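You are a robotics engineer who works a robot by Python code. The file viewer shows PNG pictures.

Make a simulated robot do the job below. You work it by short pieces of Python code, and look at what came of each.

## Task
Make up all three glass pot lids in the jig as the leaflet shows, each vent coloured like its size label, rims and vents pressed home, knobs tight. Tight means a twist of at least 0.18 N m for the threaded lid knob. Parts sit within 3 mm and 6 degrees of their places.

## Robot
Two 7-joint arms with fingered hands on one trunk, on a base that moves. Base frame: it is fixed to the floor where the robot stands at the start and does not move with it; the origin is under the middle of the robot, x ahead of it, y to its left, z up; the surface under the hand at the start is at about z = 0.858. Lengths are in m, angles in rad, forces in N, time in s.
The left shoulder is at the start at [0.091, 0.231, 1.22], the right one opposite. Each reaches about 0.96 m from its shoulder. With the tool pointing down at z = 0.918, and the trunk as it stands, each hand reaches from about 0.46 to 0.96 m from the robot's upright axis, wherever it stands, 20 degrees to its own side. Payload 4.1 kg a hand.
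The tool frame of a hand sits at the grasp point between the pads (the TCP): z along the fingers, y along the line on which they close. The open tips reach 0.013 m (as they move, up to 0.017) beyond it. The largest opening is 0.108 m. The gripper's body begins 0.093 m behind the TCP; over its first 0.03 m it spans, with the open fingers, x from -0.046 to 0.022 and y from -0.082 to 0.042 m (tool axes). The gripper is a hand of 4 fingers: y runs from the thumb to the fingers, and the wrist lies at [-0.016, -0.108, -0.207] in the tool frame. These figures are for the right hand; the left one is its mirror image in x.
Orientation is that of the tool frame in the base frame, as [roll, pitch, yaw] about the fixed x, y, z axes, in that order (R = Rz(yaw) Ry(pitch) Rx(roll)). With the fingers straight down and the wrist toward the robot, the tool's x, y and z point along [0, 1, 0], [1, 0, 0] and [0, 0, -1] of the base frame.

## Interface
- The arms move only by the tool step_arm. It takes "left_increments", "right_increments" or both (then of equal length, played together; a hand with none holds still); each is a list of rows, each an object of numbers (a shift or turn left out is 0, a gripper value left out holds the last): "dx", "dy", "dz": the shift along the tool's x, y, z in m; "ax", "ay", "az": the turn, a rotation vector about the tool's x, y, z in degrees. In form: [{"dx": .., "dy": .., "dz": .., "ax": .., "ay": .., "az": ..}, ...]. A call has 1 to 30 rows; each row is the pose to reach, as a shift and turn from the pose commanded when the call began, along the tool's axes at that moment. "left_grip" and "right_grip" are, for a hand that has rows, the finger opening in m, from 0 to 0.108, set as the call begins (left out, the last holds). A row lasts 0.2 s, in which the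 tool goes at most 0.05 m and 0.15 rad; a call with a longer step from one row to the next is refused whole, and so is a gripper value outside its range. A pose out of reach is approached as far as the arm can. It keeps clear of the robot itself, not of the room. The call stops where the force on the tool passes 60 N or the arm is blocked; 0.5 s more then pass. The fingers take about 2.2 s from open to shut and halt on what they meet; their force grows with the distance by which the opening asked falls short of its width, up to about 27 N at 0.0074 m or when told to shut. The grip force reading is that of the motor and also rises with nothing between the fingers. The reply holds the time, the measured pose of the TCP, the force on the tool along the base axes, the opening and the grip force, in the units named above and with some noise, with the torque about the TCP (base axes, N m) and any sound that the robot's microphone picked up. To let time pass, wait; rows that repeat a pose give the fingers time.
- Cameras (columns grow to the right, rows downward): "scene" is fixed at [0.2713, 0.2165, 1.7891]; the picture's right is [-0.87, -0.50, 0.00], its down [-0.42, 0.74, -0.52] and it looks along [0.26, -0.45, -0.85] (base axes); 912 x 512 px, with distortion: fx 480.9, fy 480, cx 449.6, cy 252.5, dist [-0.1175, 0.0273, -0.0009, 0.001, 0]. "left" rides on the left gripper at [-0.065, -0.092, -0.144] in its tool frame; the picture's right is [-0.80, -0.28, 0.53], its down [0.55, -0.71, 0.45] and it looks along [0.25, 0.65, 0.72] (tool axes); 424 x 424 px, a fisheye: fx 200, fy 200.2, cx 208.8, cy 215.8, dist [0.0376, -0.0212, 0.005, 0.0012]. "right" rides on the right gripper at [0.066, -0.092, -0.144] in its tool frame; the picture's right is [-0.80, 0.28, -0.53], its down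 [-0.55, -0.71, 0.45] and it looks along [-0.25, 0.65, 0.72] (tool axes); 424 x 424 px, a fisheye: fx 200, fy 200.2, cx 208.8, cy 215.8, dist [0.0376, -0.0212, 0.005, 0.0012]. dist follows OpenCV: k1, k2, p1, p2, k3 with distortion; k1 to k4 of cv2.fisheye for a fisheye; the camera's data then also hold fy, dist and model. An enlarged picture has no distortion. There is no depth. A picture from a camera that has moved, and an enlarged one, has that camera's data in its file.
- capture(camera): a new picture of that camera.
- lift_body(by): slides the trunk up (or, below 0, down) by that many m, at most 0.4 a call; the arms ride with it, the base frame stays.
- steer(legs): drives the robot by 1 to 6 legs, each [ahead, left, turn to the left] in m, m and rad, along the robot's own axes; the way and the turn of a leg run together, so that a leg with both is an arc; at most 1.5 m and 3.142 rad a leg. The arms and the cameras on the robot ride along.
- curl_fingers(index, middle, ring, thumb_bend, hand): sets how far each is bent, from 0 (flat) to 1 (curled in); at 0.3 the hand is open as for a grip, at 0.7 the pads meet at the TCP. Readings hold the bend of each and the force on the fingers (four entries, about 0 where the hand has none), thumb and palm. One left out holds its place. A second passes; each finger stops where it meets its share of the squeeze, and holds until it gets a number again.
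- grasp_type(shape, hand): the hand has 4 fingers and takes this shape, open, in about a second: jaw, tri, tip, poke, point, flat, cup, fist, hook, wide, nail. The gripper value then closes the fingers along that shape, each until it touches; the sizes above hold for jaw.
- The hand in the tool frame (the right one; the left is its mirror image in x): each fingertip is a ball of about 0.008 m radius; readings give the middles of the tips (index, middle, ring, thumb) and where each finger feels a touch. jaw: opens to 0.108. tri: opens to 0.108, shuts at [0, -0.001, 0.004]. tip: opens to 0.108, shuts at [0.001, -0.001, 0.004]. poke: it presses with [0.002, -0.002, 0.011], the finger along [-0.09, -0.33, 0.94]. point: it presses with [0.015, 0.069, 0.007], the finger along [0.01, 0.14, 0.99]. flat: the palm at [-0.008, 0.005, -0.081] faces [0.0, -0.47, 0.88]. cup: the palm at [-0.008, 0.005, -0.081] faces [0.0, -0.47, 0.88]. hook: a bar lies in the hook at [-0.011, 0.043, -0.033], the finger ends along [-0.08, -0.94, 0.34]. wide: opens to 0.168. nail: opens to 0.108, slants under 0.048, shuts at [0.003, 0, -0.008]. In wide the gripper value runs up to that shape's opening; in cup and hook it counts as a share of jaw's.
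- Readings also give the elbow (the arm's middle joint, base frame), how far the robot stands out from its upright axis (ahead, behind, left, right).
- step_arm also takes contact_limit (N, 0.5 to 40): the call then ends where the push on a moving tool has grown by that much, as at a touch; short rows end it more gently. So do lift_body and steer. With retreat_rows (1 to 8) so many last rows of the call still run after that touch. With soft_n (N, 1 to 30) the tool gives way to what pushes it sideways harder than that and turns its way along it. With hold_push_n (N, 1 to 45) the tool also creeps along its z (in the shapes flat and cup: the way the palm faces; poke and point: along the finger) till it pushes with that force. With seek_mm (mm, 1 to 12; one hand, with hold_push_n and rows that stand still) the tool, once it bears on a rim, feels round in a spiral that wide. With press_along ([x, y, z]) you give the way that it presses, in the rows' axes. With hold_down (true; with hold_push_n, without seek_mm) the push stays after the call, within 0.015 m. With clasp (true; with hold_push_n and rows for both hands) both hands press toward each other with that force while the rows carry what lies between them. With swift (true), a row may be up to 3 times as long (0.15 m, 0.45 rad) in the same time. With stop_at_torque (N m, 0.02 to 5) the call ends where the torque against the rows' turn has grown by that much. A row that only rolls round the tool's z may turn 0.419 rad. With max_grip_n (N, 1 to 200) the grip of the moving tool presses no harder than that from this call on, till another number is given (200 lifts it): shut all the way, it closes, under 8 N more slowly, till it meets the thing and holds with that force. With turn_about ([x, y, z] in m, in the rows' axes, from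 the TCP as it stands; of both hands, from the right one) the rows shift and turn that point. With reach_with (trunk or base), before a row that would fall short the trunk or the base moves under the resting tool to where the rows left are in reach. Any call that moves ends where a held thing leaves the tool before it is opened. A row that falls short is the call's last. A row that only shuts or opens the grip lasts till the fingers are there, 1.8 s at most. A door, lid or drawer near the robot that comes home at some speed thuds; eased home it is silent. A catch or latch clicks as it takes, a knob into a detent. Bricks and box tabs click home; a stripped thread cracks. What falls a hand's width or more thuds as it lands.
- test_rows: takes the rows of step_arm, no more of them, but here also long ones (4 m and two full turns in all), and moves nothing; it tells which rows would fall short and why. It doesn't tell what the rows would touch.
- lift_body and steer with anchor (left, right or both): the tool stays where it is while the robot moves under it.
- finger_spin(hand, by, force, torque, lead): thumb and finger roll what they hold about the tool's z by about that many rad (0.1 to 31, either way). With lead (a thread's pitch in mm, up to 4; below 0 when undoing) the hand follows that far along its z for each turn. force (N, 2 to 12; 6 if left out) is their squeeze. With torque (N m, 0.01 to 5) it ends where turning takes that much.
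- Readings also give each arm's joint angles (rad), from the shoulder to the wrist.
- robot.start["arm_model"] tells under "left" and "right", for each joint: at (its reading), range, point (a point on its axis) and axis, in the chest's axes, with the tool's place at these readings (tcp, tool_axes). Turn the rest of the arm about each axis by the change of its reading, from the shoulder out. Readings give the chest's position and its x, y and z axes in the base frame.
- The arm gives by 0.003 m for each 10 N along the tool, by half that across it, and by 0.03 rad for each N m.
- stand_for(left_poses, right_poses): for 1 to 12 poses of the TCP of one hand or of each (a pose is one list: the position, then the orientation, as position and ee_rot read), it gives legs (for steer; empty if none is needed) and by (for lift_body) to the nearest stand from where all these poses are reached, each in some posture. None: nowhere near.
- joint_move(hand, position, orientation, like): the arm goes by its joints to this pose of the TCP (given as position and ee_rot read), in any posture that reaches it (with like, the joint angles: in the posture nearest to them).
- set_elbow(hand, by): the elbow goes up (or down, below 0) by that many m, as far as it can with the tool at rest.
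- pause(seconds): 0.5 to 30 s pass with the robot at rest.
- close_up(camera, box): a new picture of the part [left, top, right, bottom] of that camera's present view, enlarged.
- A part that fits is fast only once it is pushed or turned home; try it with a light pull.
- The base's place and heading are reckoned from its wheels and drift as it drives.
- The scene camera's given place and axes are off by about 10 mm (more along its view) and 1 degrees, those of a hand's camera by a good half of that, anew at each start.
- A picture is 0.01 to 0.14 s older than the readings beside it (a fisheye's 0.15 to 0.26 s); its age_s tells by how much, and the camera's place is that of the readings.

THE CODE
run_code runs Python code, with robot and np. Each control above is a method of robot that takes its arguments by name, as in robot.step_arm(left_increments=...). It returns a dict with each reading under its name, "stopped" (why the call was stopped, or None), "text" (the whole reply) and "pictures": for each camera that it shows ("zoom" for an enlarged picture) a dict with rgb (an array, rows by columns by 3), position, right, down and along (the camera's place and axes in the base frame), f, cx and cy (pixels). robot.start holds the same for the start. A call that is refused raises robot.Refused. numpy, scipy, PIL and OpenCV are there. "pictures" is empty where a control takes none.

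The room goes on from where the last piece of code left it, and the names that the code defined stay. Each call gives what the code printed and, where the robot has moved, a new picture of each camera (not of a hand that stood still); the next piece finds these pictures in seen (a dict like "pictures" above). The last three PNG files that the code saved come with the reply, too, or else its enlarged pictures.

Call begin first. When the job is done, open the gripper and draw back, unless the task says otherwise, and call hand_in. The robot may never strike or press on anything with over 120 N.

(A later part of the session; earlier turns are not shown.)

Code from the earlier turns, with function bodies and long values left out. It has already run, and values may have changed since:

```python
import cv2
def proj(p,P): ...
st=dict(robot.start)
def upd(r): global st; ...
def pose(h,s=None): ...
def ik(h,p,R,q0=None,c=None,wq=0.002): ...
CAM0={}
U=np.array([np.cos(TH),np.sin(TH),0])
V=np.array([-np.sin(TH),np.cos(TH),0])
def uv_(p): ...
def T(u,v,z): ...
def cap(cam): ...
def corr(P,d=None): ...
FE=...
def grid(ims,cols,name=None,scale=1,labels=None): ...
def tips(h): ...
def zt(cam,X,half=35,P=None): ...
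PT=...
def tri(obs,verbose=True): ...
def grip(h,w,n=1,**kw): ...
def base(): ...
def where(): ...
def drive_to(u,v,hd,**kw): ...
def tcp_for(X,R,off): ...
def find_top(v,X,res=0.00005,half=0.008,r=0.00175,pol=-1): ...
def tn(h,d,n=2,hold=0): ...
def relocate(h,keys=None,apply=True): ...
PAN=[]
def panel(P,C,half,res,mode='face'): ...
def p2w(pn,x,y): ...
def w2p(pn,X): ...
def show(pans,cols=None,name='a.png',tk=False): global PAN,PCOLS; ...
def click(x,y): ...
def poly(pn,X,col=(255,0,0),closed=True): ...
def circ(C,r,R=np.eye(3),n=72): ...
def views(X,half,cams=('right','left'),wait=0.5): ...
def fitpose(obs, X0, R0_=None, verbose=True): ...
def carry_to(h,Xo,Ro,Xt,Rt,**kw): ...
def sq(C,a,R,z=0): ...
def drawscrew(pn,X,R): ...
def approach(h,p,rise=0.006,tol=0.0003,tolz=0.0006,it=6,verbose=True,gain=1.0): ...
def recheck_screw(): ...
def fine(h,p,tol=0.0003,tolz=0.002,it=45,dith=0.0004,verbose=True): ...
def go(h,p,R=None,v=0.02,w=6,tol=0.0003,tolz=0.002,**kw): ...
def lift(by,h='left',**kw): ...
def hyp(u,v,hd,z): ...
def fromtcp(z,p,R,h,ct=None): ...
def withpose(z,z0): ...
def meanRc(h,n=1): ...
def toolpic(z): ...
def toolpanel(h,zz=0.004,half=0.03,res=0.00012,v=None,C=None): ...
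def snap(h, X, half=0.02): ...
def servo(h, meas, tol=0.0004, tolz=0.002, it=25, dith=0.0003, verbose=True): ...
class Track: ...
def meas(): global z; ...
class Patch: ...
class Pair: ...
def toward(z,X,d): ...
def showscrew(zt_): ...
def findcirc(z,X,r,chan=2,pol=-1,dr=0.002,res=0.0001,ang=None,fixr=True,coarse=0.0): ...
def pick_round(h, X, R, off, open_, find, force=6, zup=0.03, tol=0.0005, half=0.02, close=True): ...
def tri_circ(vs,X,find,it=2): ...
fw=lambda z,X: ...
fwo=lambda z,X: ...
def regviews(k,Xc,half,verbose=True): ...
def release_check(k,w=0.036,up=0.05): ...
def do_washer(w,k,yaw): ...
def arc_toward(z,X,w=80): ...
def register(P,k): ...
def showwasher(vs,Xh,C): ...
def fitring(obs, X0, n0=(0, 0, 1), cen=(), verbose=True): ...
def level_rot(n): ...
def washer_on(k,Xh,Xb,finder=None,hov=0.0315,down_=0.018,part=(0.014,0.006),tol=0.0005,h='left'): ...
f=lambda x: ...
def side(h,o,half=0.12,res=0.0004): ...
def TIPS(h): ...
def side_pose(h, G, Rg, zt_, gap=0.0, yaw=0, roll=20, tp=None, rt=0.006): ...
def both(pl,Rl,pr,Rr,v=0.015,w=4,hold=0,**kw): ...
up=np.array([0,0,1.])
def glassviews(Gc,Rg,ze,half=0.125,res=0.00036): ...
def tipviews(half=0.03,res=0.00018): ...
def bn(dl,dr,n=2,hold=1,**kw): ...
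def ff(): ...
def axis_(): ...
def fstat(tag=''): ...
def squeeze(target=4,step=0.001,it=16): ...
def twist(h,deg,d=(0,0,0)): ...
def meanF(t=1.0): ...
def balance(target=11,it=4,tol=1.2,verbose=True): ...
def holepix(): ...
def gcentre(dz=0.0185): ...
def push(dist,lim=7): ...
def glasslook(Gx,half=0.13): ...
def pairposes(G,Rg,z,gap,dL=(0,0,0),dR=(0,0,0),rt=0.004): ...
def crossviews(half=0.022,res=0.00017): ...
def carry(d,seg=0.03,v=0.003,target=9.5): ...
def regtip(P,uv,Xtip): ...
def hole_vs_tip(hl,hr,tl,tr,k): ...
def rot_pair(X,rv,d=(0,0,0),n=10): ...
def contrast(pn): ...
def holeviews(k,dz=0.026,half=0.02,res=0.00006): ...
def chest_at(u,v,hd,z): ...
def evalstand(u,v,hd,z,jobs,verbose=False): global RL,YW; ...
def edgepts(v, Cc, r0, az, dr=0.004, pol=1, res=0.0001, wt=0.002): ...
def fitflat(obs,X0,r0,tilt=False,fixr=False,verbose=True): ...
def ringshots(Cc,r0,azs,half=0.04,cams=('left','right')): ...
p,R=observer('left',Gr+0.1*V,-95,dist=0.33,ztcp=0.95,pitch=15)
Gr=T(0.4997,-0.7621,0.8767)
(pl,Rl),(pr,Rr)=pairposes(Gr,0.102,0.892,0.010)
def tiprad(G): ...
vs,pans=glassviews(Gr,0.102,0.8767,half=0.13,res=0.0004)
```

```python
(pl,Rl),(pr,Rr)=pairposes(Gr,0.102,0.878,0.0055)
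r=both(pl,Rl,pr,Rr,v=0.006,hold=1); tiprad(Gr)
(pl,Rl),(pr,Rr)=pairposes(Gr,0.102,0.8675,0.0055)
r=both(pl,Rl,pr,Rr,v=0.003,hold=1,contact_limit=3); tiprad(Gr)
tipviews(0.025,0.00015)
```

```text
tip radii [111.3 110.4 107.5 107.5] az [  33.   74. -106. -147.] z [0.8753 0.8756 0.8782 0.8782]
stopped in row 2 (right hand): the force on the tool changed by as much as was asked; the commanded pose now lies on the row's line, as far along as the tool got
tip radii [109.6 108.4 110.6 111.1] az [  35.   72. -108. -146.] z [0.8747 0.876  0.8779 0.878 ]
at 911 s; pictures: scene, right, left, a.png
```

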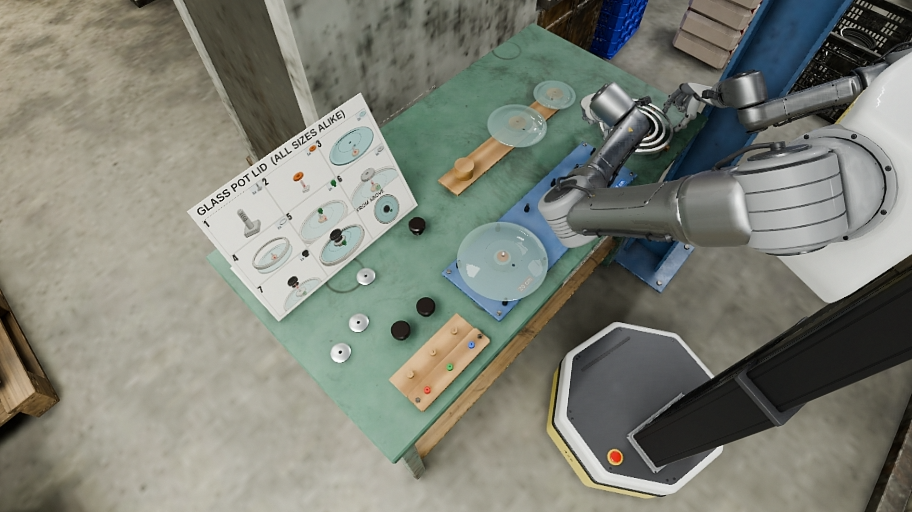

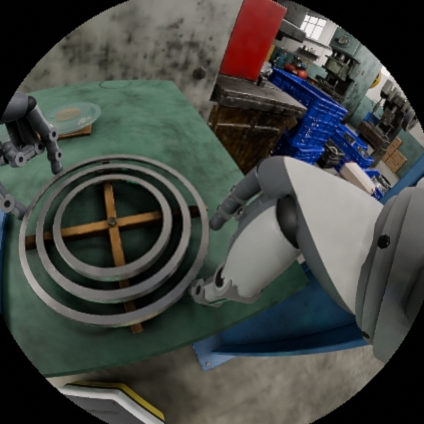

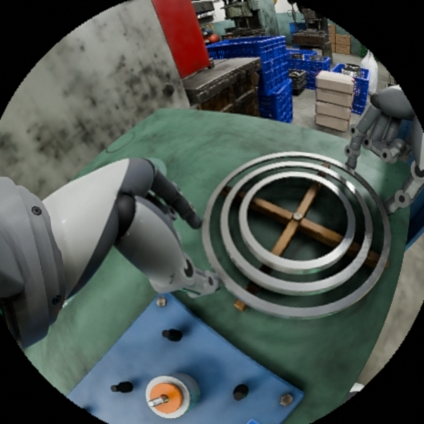

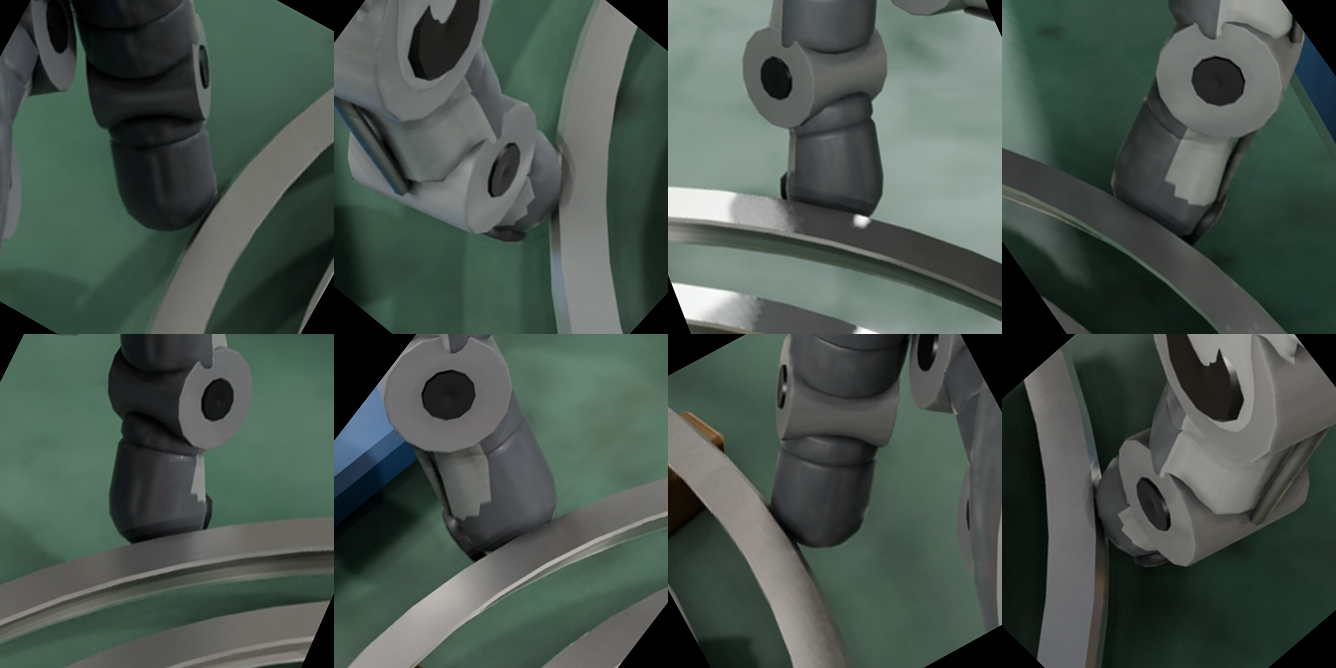

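```python
fstat()
a,dd=axis_(); a[2]=0; a/=np.linalg.norm(a)
bn(a*0.004,-a*0.004,2,1); tiprad(Gr); fstat()
def setz(z,step=0.003,**kw):
    dl=z-tips('left')[[0,3],2].mean(); dr=z-tips('right')[[0,3],2].mean()
    return bn([0,0,dl],[0,0,dr],max(1,int(np.ceil(max(abs(dl),abs(dr))/step))),1,**kw)
setz(0.8675,contact_limit=3); tiprad(Gr); fstat()
tipviews(0.025,0.00015)
```

```text
sep 207.2 ff [0.3 2.2 0.5 1.7] FL [1.7 2.3 0.2] FR [-1.3 -2.4 -0.2] z [0.8752 0.8751 0.8781 0.8784]
tip radii [113.6 112.9 113.2 113.3] az [  34.   74. -107. -146.] z [0.876  0.8764 0.8767 0.8769]
 sep 213.0 ff [0. 0. 0. 0.] FL [1.7 2.3 0.2] FR [-1.3 -2.4 -0.2] z [0.876  0.8764 0.8767 0.8769]
tip radii [112.7 113.7 112.3 113. ] az [  35.   75. -107. -147.] z [0.8678 0.8682 0.8677 0.8679]
 sep 212.3 ff [0. 0. 0. 0.] FL [1.7 2.3 0.2] FR [-1.3 -2.4 -0.2] z [0.8678 0.8682 0.8677 0.8679]
at 914 s; pictures: scene, right, left, a.png
```

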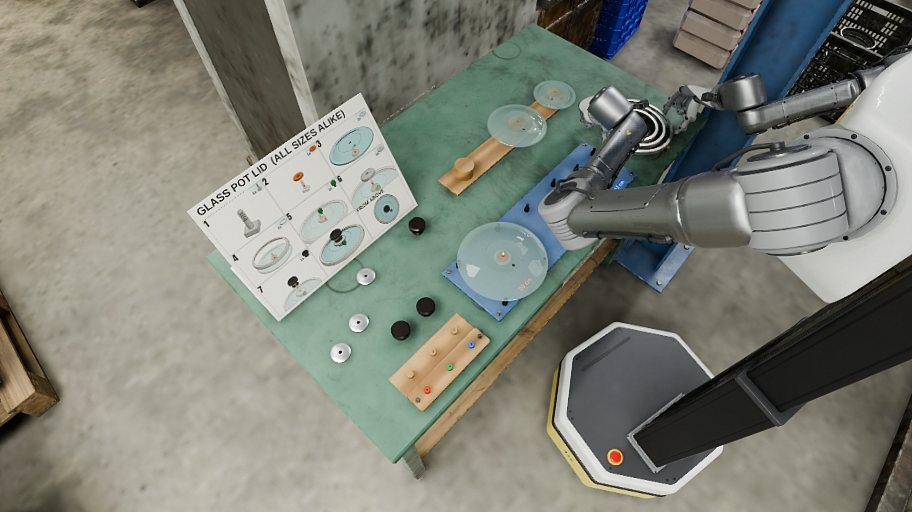

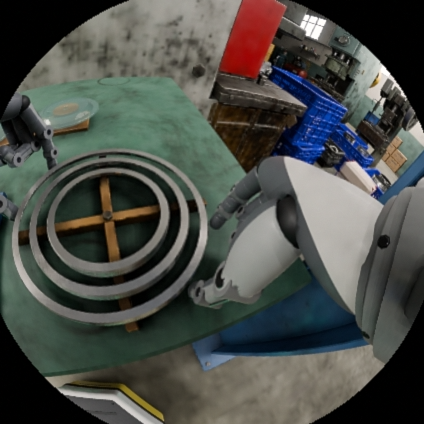

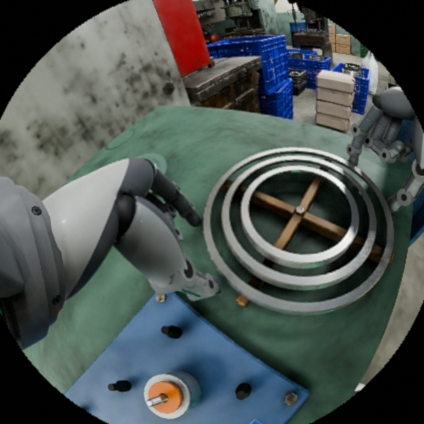

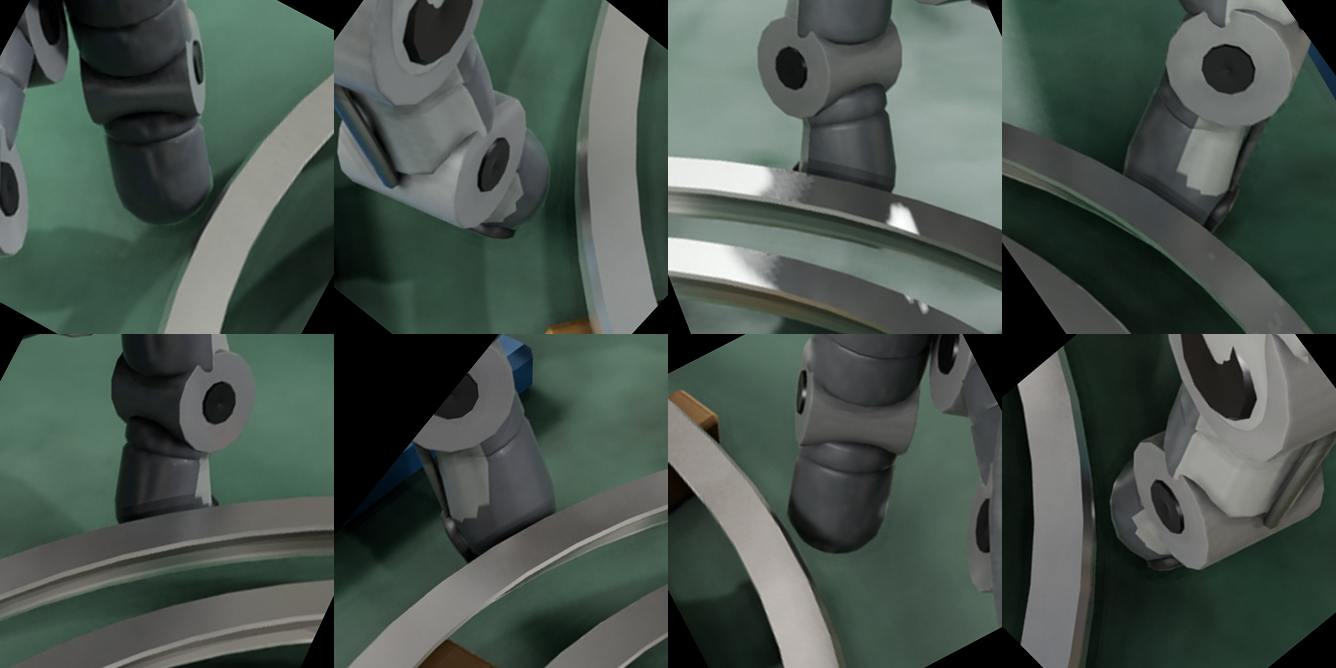

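```python
squeeze(2.0); balance(5.0,tol=0.8); tiprad(Gr)
setz(0.8675); 
r=bn([0,0,0.016],[0,0,0.016],6,2); fstat(); tiprad(Gr)
balance(5.0,tol=0.8)
show(crossviews(),4)
```

```text
0 sep 211.6 ff [0. 0. 0. 0.] FL [-0.1  0.4 -0. ] FR [-0.2 -0.  -0.1] z [0.8672 0.8676 0.8679 0.8681]
1 sep 209.0 ff [0.  0.1 0.1 0.1] FL [-0.3 -0.  -0.4] FR [ 0.2 -0.2 -0.2] z [0.8673 0.8677 0.8674 0.8676]
2 sep 208.3 ff [0.  0.1 0.  0.1] FL [ 0.2 -0.4  0.6] FR [0.2 0.5 0. ] z [0.8688 0.8692 0.8691 0.8693]
3 sep 205.8 ff [0.1 0.1 0.  0.1] FL [-0.1 -0.1  0.7] FR [-0.1 -0.4 -0.5] z [0.8675 0.8679 0.8687 0.8689]
4 sep 204.6 ff [0.7 0.4 0.3 1. ] FL [0.6 0.6 0.2] FR [-1.  -1.   0.4] z [0.8674 0.8683 0.8682 0.8684]
5 sep 204.3 ff [1.5 1.1 0.7 2.5] FL [1.8 2.  0.6] FR [-2.1 -2.1 -0. ] z [0.8682 0.868  0.8702 0.8703]
6 sep 203.6 ff [3.4 1.6 1.2 3.2] FL [3.  3.1 0.6] FR [-3.2 -3.3 -0. ] z [0.8672 0.8697 0.8662 0.8683]
  axial 4.7 lateral -0.6 weight L 0.2 R 0.3 ff [3.2 2.2 1.5 3.7] z [0.8677 0.8691 0.8668 0.8689]
tip radii [110.6 110.3 109.  107.2] az [  33.   74. -105. -146.] z [0.8677 0.8691 0.8668 0.8689]
 sep 201.9 ff [4.6 2.5 1.9 4.8] FL [ 4.3  4.1 -0.4] FR [-4.2 -4.3 -0.1] z [0.8824 0.8839 0.8846 0.8856]
tip radii [109.5 109.7 106.2 106.2] az [  33.   74. -105. -147.] z [0.8824 0.8839 0.8846 0.8856]
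  axial 6.2 lateral -0.9 weight L 0.3 R 0.2 ff [4.6 2.4 1.9 4.8] z [0.8824 0.8839 0.8846 0.8856]
  axial 6.1 lateral -0.3 weight L 0.2 R 0.4 ff [3.8 3.3 2.1 4.1] z [0.8824 0.8838 0.8829 0.8851]
at 927 s; pictures: scene, right, left, a.png
```

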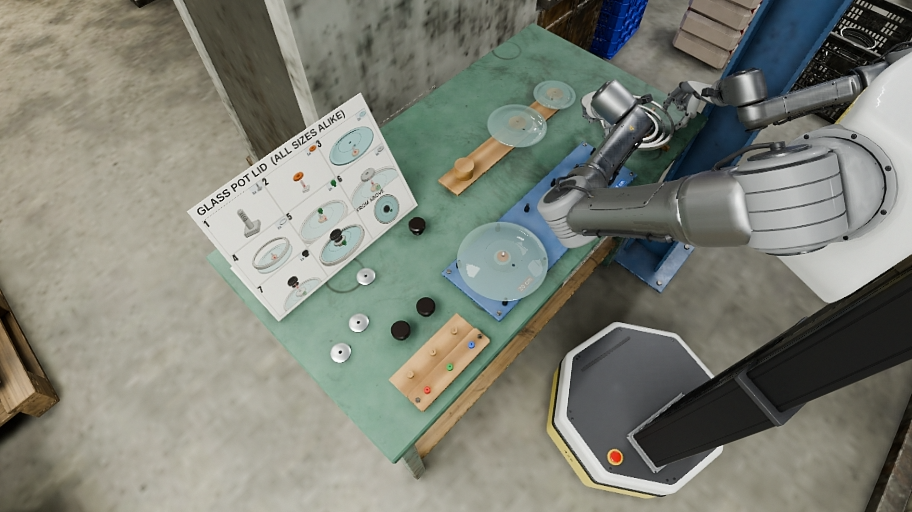

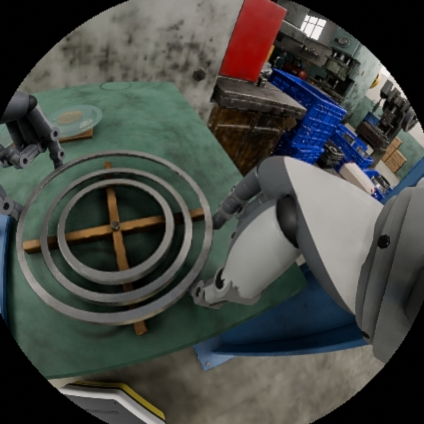

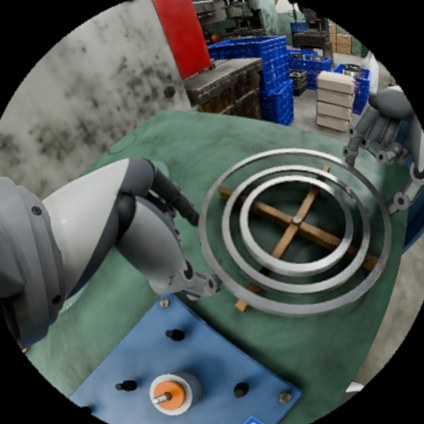

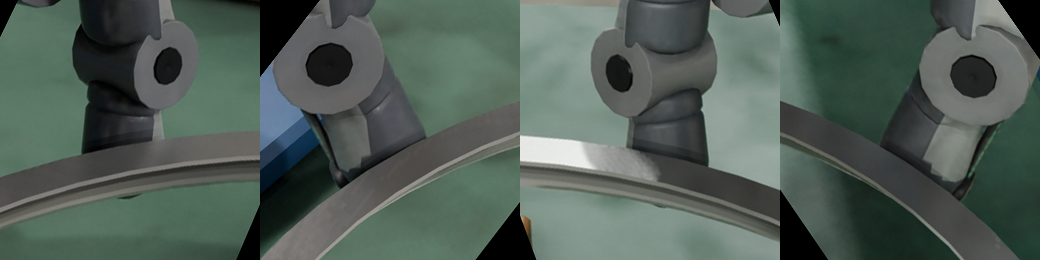

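```python
ref=crossviews()
carry([0,0,0.058],seg=0.06,v=0.004,target=5.5)
dd=FE['P20']-gcentre(); dd[2]=0; print(uv_(dd))
carry(dd*0.36,seg=0.07,v=0.005,target=5.5)
show(ref+crossviews(),4)
```

```text
0 [3.2 3.  2.3 3.8] -> [3.3 2.6 2.2 3.8] [0.9399 0.9413 0.9407 0.9404]
[-0.0047  0.5837  0.    ]
0 [2.2 2.1 1.6 2.5] -> [2.4 2.5 1.7 3. ] [0.9407 0.9415 0.9436 0.9443]
1 [3.5 1.9 1.9 3.5] -> [2.6 2.6 1.8 2.9] [0.9393 0.9412 0.9428 0.9449]
2 [2.4 3.2 2.5 2.9] -> [3.2 2.5 2.5 3. ] [0.9392 0.9404 0.9431 0.9428]
3 [2.1 3.4 2.4 3.1] -> [2.3 3.  2.3 3.2] [0.9395 0.942  0.9439 0.9451]
at 948 s; pictures: scene, right, left, a.png
```

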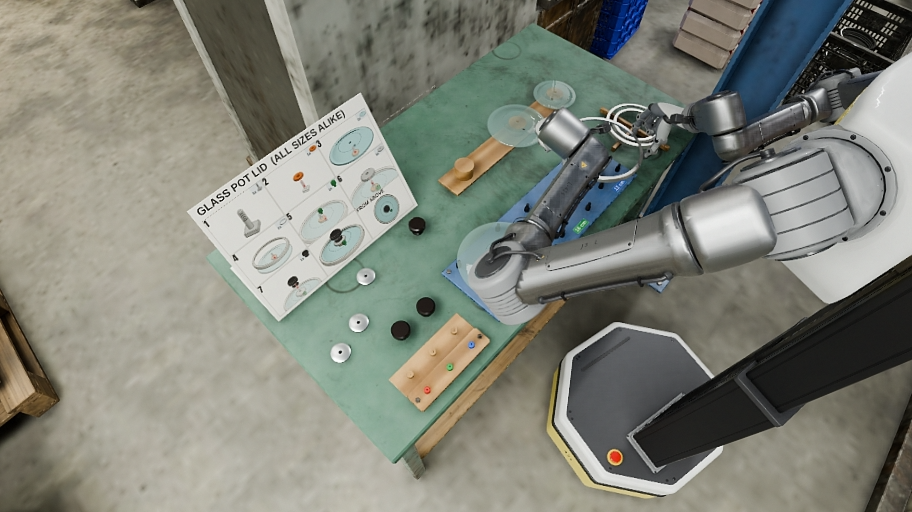

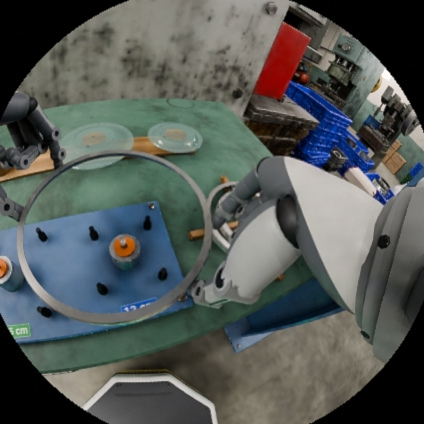

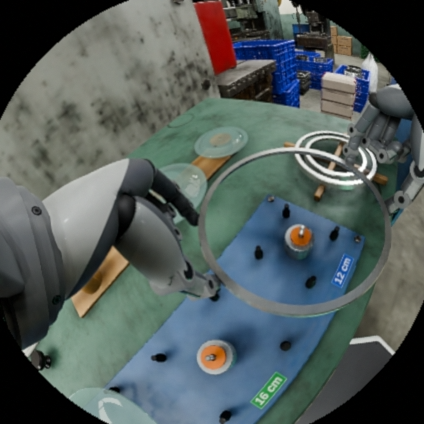

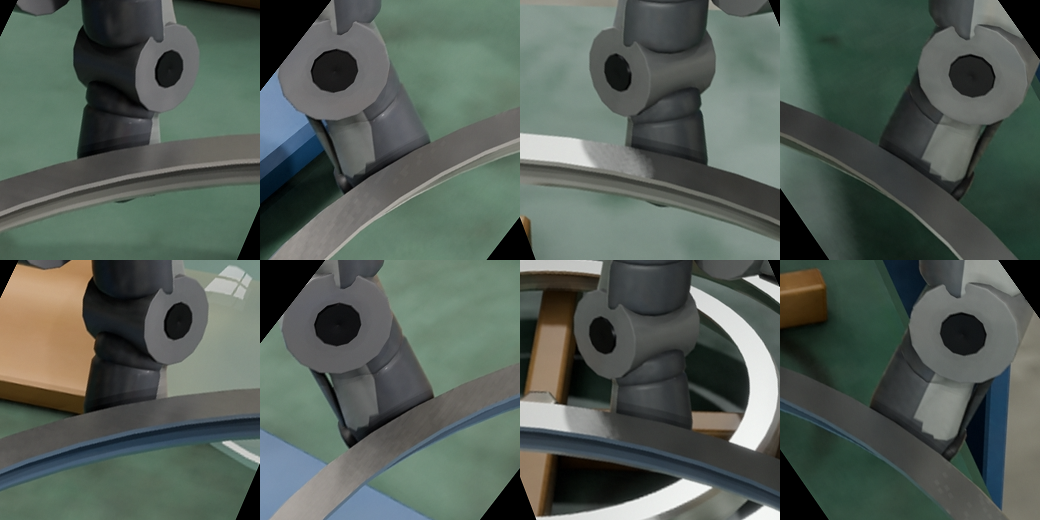

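```python
dd=FE['P20']-gcentre(); dd[2]=0
for h in ('left','right'):
    p,R=pose(h); q,e,pts=ik(h,p+dd,R); print(h,st[h+'_joint angles'],'->',q.round(2),round(e,4),uv_(pts[3]).round(2))
carry(dd*0.5,seg=0.07,v=0.005,target=5.5)
for i in range(2):
    rot_pair(gcentre(0),[0,0,8],n=10); balance(5.5,it=3,tol=0.8)
dd=FE['P20']-gcentre(); dd[2]=0
for h in ('left','right'):
    p,R=pose(h); q,e,pts=ik(h,p+dd,R); print(h,st[h+'_joint angles'],'->',q.round(2),round(e,4),uv_(pts[3]).round(2))
show(ref+crossviews(),4)
```

```text
left [0.483, 0.731, -1.005, 2.019, 0.429, -0.979, 1.072] -> [ 0.48  1.6  -1.42  1.94  0.57  0.03  1.06] 0.0001 [0.31 0.16 1.38]
right [0.464, 0.719, -1.306, 2.227, -0.086, -1.569, 2.025] -> [ 0.58 -0.23 -1.52  1.55 -0.15 -1.87  2.17] 0.0 [ 0.23 -0.57  1.08]
0 [2.5 2.6 2.8 2.1] -> [2.9 2.1 2.4 2.6] [0.9391 0.9406 0.9431 0.9448]
1 [2.8 2.8 2.8 3. ] -> [2.4 2.8 2.3 2.9] [0.9389 0.9392 0.9435 0.9448]
2 [2.7 3.1 2.4 3.4] -> [2.7 3.9 3.1 3.3] [0.9388 0.9379 0.943  0.9471]
[2.1 2.2 2.6 1.8]
  axial 3.6 lateral -0.0 weight L 0.2 R 0.1 ff [2.1 1.9 2.1 1.8] z [0.937  0.9388 0.9437 0.9456]
  axial 4.7 lateral 0.0 weight L 0.0 R 0.1 ff [2.9 2.4 2.9 2.4] z [0.9352 0.9384 0.9441 0.9459]
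[3.3 3.8 3.3 3.4]
  axial 6.9 lateral -0.3 weight L 0.3 R 0.0 ff [3.7 3.3 3.7 3.6] z [0.9383 0.9397 0.9455 0.9448]
  axial 5.2 lateral -0.4 weight L 0.3 R 0.1 ff [3.3 2.3 2.3 3.6] z [0.9369 0.9388 0.942  0.944 ]
left [0.049, 1.082, -0.754, 2.22, 0.304, -0.824, 1.232] -> [-0.22  1.47 -0.63  2.05  0.45 -0.25  1.2 ] 0.0 [0.22 0.18 1.33]
right [0.616, 0.375, -1.438, 2.056, -0.056, -1.59, 1.918] -> [ 0.67 -0.08 -1.51  1.67 -0.06 -1.67  2.  ] 0.0 [ 0.26 -0.63  1.08]
at 969 s; pictures: scene, right, left, a.png
```

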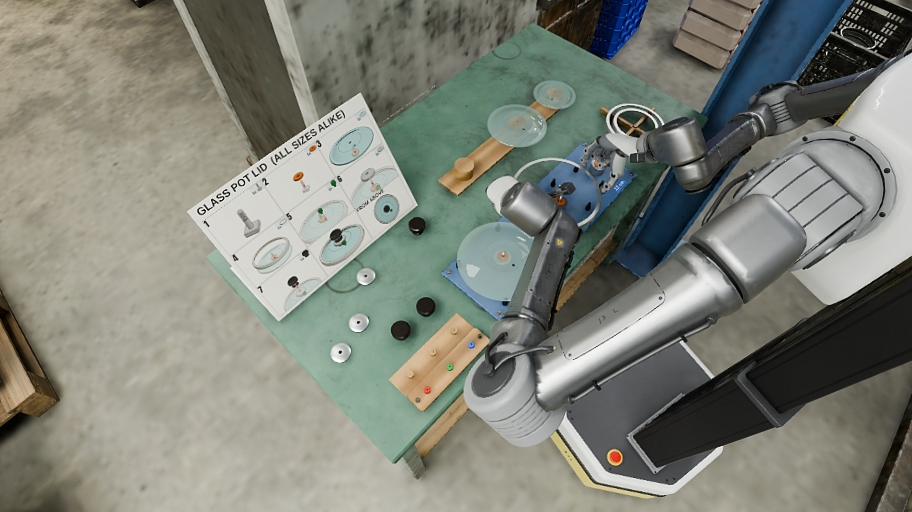

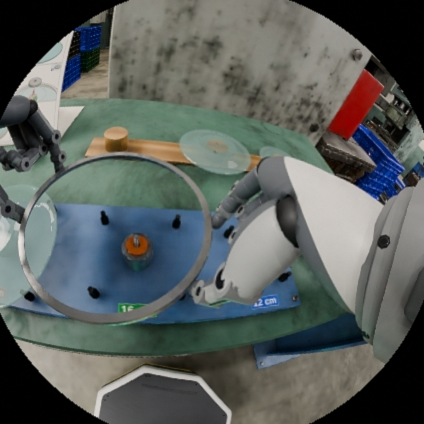

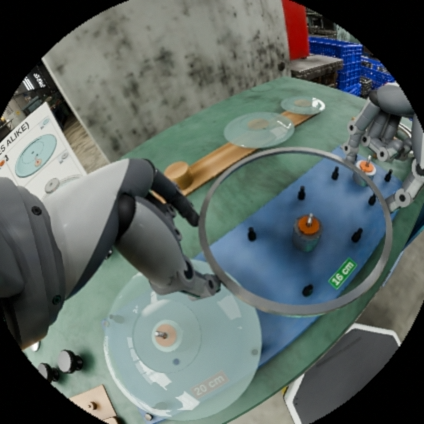

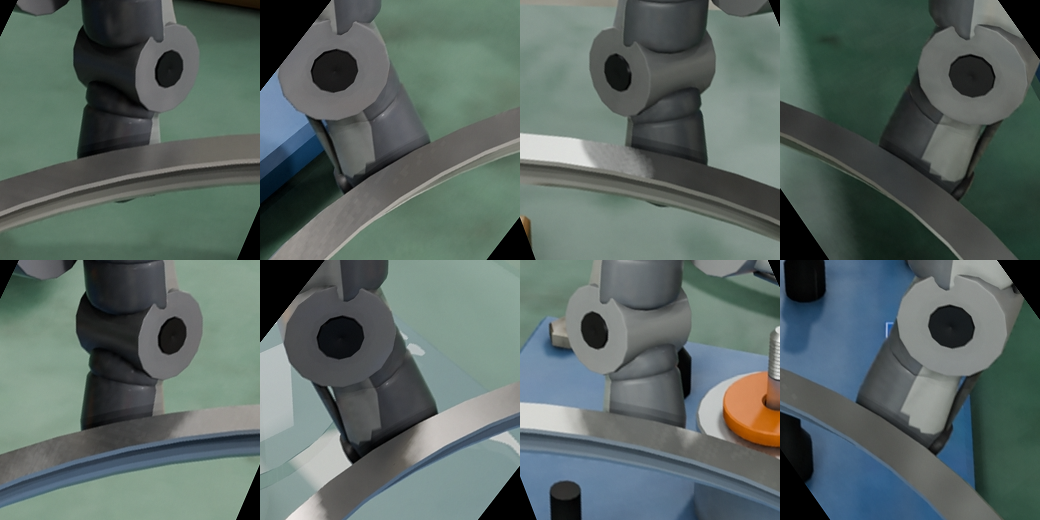

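```python
setz(0.943)
dd=FE['P20']-gcentre(); dd[2]=0
carry(dd,seg=0.07,v=0.005,target=5.5)
setz(0.943); tiprad(FE['P20'])
dd=FE['P20']-gcentre(); dd[2]=-0.035
carry(dd,seg=0.07,v=0.003,target=5.5); setz(0.908); tiprad(FE['P20'])
print(st['left_joint angles'],st['right_joint angles'])
def rimfit(X,Rg,dr=0.004,azs=(45,135,225,315),ret=False):
    sh=ringshots(X,Rg-0.007,azs,0.045); r0=Rg-0.007; n=up
    for it,d_ in enumerate((dr,0.002)):
        obs=[(z,p) for z,a_ in sh for p,q_ in edgepts(z,X,r0,np.arange(a_-24,a_+25,4),d_,0)]
        X,_,n=fitflat(obs,X,r0,tilt=True,fixr=True)
    return (X,n,sh,obs) if ret else (X,n)
Xr=gcentre(0.008)
sh=ringshots(Xr,0.095,(30,120,210,300),0.045)
pans=[]
for z,a_ in sh:
    X=Xr+0.095*(np.cos(np.radians(a_))*U+np.sin(np.radians(a_))*V); pn=panel(z,X,0.04,0.00024,'top'); poly(pn,circ(Xr,0.093)); pans.append(pn)
show(pans,4)
```

```text
0 [2.7 3.7 3.2 3.1] -> [3.3 3.5 3.5 3.5] [0.941  0.9427 0.9442 0.9467]
1 [2.5 2.8 2.6 2.2] -> [2.8 2.  2.3 2.4] [0.9405 0.9431 0.9453 0.9465]
2 [3.4 2.5 2.1 3.8] -> [3.1 2.5 2.6 3.1] [0.9424 0.9442 0.9446 0.9457]
tip radii [112.  111.5 107.6 106.8] az [  49.   89.  -89. -131.] z [0.9413 0.9431 0.9422 0.9443]
0 [2.8 2.6 3.2 2.2] -> [1.8 2.8 2.2 2.4] [0.9063 0.9078 0.9079 0.9082]
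tip radii [107.  109.1 109.  110.4] az [  50.   91.  -91. -132.] z [0.9065 0.9085 0.9081 0.9092]
[-0.23, 1.386, -0.625, 2.0, 0.48, -0.267, 1.1] [0.923, -0.049, -1.756, 1.658, 0.161, -1.593, 2.346]
at 987 s; pictures: scene, right, left, a.png
```

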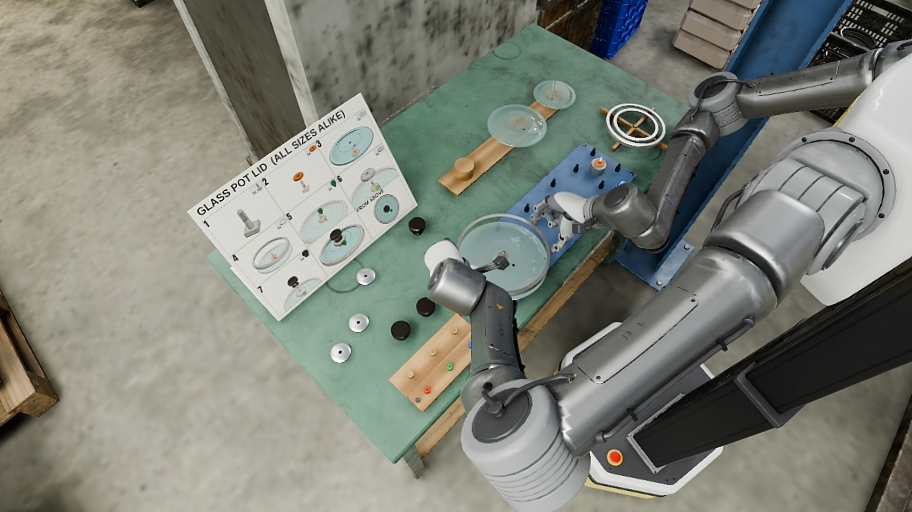

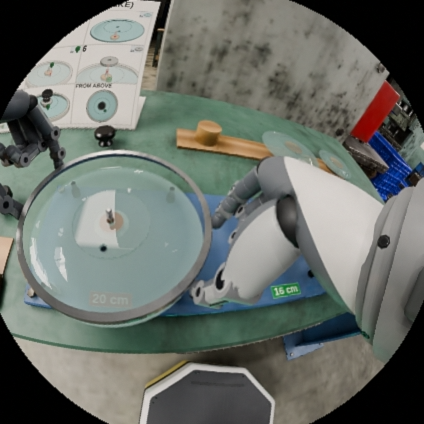

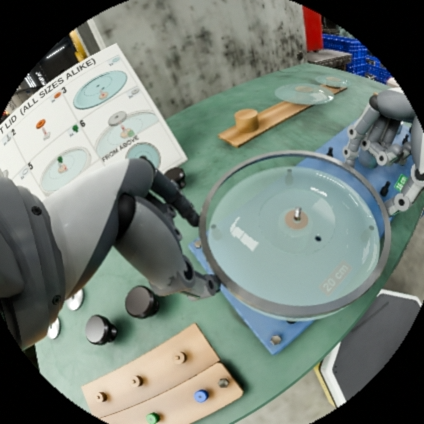

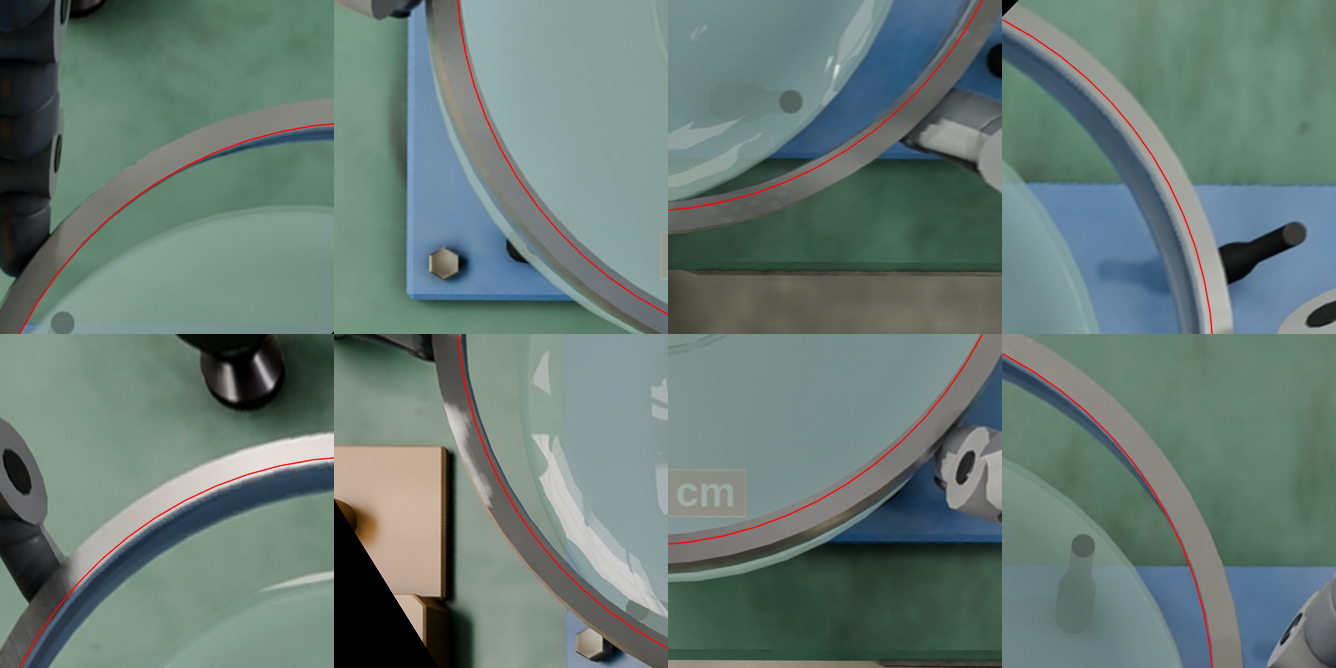

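```python
from scipy.ndimage import gaussian_filter1d as gf
def edgepts(v,Cc,r0,az,dr=0.004,chan=(1,-0.5,-0.5),n=up,res=0.0001,wt=0.002):
    Q=corr(v); g=v['rgb'].astype(np.float32)@np.array(chan,np.float32); out=[]
    rr=np.arange(-dr,dr,res)+r0
    for a_ in np.radians(az):
        def E(a): e=np.cos(a)*U+np.sin(a)*V; e=e-n*(e@n); return e/np.linalg.norm(e)
        prof=0; ok=True
        for s_ in np.linspace(-wt,wt,5):
            px=proj(Q,Cc+rr[:,None]*E(a_+s_/r0)).astype(np.float32)
            if px.min()<2 or px[:,0].max()>g.shape[1]-3 or px[:,1].max()>g.shape[0]-3: ok=False;break
            prof=prof+cv2.remap(g,px[None,:,0],px[None,:,1],cv2.INTER_CUBIC)[0]/5
        if not ok: continue
        d=gf(prof,2.5,order=1); i=d[3:-3].argmax()+3
        out.append((proj(Q,Cc+rr[i]*E(a_))[0],d[i]))
    return out
def fixshot(h,X,half,P):
    z=zt(h,X,max(14,200*half*1.15/np.linalg.norm(X-P['position'])),P)
    p,R=pose(h); t,Rc=CAM0[h]; z['position']=p+R@t; z['right'],z['down'],z['along']=(R@Rc).T; return z
def rim_measure(k,Rg,X0):
    global RM
    upd(robot.pause(seconds=0.5)); r0=Rg-0.007; RM={}; tipX=FE[k]+[0,0,0.024]; pans=[]; tp=[]
    for h in ('left','right'):
        P=cap(h); sh=[(fixshot(h,X0+r0*(np.cos(np.radians(a_))*U+np.sin(np.radians(a_))*V),0.48*r0,P),a_) for a_ in (30,90,150,210,270,330)]
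        zt_=fixshot(h,tipX,0.015,P); X=X0.copy(); n=up
        for it,d_ in enumerate((0.005,0.0025,0.0012)):
            obs=[(z,p) for z,a_ in sh for p,q_ in edgepts(z,X,r0,np.arange(a_-28,a_+29,4),d_,n=n)]
            X,_,n=fitflat(obs,X,r0,tilt=True,fixr=True,verbose=it==2)
        RM[h]=dict(X=X,n=n,tip=zt_,sh=sh,obs=obs); tp.append(panel(zt_,tipX,0.012,0.00006))
    show(tp)
def rim_vs_tip(tl,tr):
    Xm=(RM['left']['X']+RM['right']['X'])/2; obs=[]
    for h,c in (('left',tl),('right',tr)):
        P,uv=click(*c); Q=dict(P); Q['position']=P['position']+Xm-RM[h]['X']; obs.append((Q,uv))
    Tp=tri(obs); n=(RM['left']['n']+RM['right']['n'])/2
    print('rim - tip mm',(uv_(Xm-Tp)*1000).round(2),'normal',uv_(n).round(4)); return Xm-Tp,n,Xm
rim_measure('P20',0.1,gcentre(0.006))
```

```text
centre [ 0.4953 -0.1791  0.9145] r 0.0930 n [ 0.0166 -0.0039  0.9999] med res 0.07 N 90
centre [ 0.4955 -0.179   0.9154] r 0.0930 n [ 0.0213 -0.0043  0.9998] med res 0.09 N 90
at 988 s; pictures: scene, a.png
```

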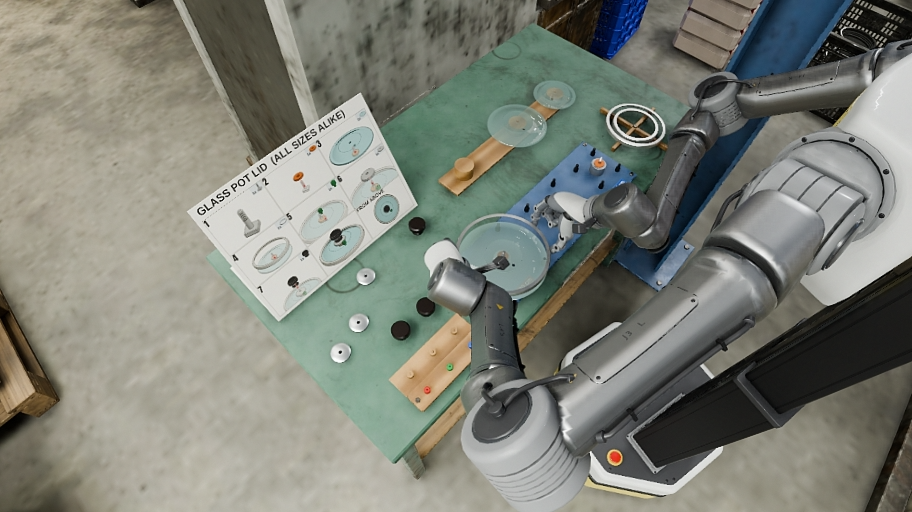

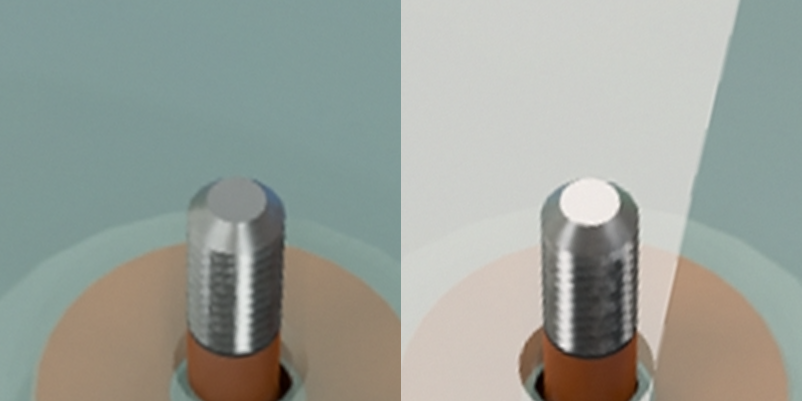

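```python
e,n,Xm=rim_vs_tip((237,200),(591,202))
TT={'left':PAN[0]['im'][200-32:200+60,237-56:237+57].copy(),'right':PAN[1]['im'][202-32:202+60,190-56:190+57].copy()}
def autotip():
    out=[]
    for i,h in enumerate(('left','right')):
        m=cv2.matchTemplate(PAN[i]['im'],TT[h],cv2.TM_CCOEFF_NORMED); y,x=np.unravel_index(m.argmax(),m.shape)
        out.append((x+56+i*PAN[0]['n'],y+32)); print(h,round(float(m.max()),2),out[-1],end=' ')
    return out
rv=np.degrees(np.cross(n,up)); 
rot_pair(Xm,rv,d=np.array([-e[0],-e[1],-0.012]),n=6); balance(5.5,it=2,tol=1.0); tiprad(FE['P20'])
rim_measure('P20',0.1,gcentre(0.006)); e,n,Xm=rim_vs_tip(*autotip())
```

```text
tri [ 0.4931 -0.1784  0.9203] miss mm [0.07, 0.07]
rim - tip mm [ 2.3  -0.61 -5.36] normal [ 0.0189 -0.0041  0.9998]
[2.8 2.7 3.2 2.2]
  axial 4.7 lateral 0.1 weight L 0.4 R 0.0 ff [2.5 3.  2.8 2.6] z [0.8977 0.8974 0.8967 0.8965]
tip radii [106.5 109.2 109.1 110.8] az [  50.   92.  -91. -133.] z [0.8977 0.8974 0.8967 0.8965]
centre [ 0.4937 -0.1785  0.9036] r 0.0930 n [-0.0118 -0.0053  0.9999] med res 0.07 N 90
centre [ 0.4936 -0.1786  0.9047] r 0.0930 n [-0.0075 -0.0062  1.    ] med res 0.01 N 90
left 0.86 (np.int64(233), np.int64(194)) right 0.93 (np.int64(589), np.int64(191)) tri [ 0.493  -0.1782  0.9211] miss mm [0.12, 0.12]
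rim - tip mm [  0.67  -0.33 -16.96] normal [-0.0097 -0.0057  0.9999]
at 991 s; pictures: scene, right, left, a.png
```

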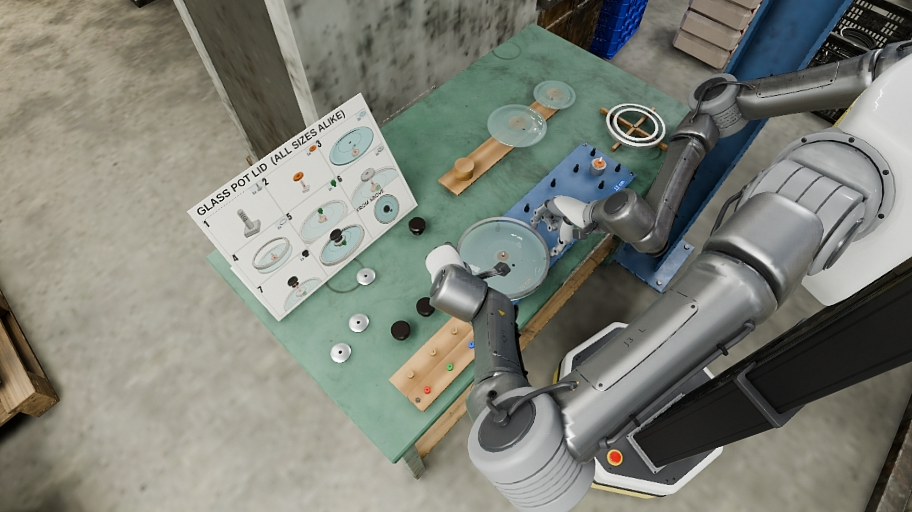

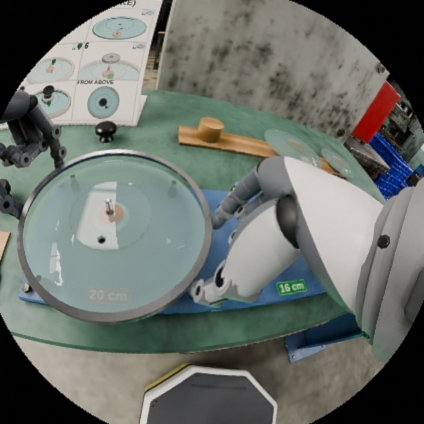

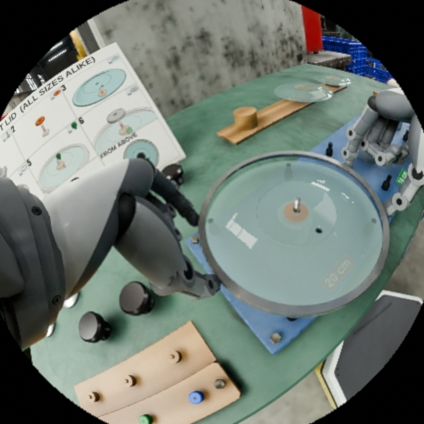

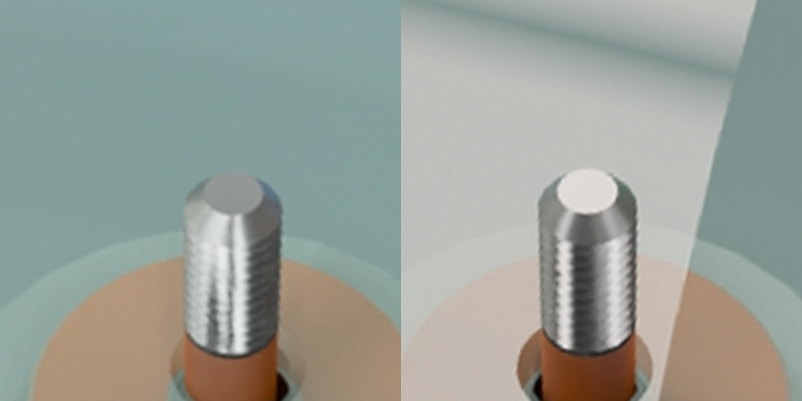

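```python
rot_pair(Xm,np.degrees(np.cross(n,up))*0.6,d=np.array([-e[0],-e[1],-0.002]),n=3)
r=bn([0,0,-0.010],[0,0,-0.010],10,1,contact_limit=2.5); balance(5.5,it=1); tiprad(FE['P20'])
rim_measure('P20',0.1,gcentre(0.006)); e,n,Xm=rim_vs_tip(*autotip())
pans=[]
for h in ('left','right'):
    for z,a_ in RM[h]['sh']:
        X=Xm+0.1*(np.cos(np.radians(a_))*U+np.sin(np.radians(a_))*V)-0.005*up; pans.append(panel(z,X,0.03,0.00024))
grid([p['im'] for p in pans],6,'b.png')
```

```text
[2.3 3.  3.3 1.7]
  axial 5.1 lateral 0.2 weight L 0.3 R 0.4 ff [2.9 2.9 3.2 2.3] z [0.8836 0.8862 0.8843 0.8843]
tip radii [106.7 109.1 109.6 111.9] az [  51.   92.  -93. -133.] z [0.8836 0.8862 0.8843 0.8843]
centre [ 0.492  -0.1779  0.8909] r 0.0930 n [-0.0053 -0.0094  0.9999] med res 0.03 N 90
centre [ 0.4936 -0.1797  0.892 ] r 0.0930 n [-0.002  -0.0074  1.    ] med res 0.02 N 90
left 0.81 (np.int64(241), np.int64(206)) right 0.79 (np.int64(619), np.int64(191)) tri [ 0.4931 -0.1789  0.9204] miss mm [0.04, 0.04]
rim - tip mm [ -0.31   0.1  -28.99] normal [-0.0036 -0.0084  1.    ]
at 996 s; pictures: scene, right, left, a.png, b.png
```

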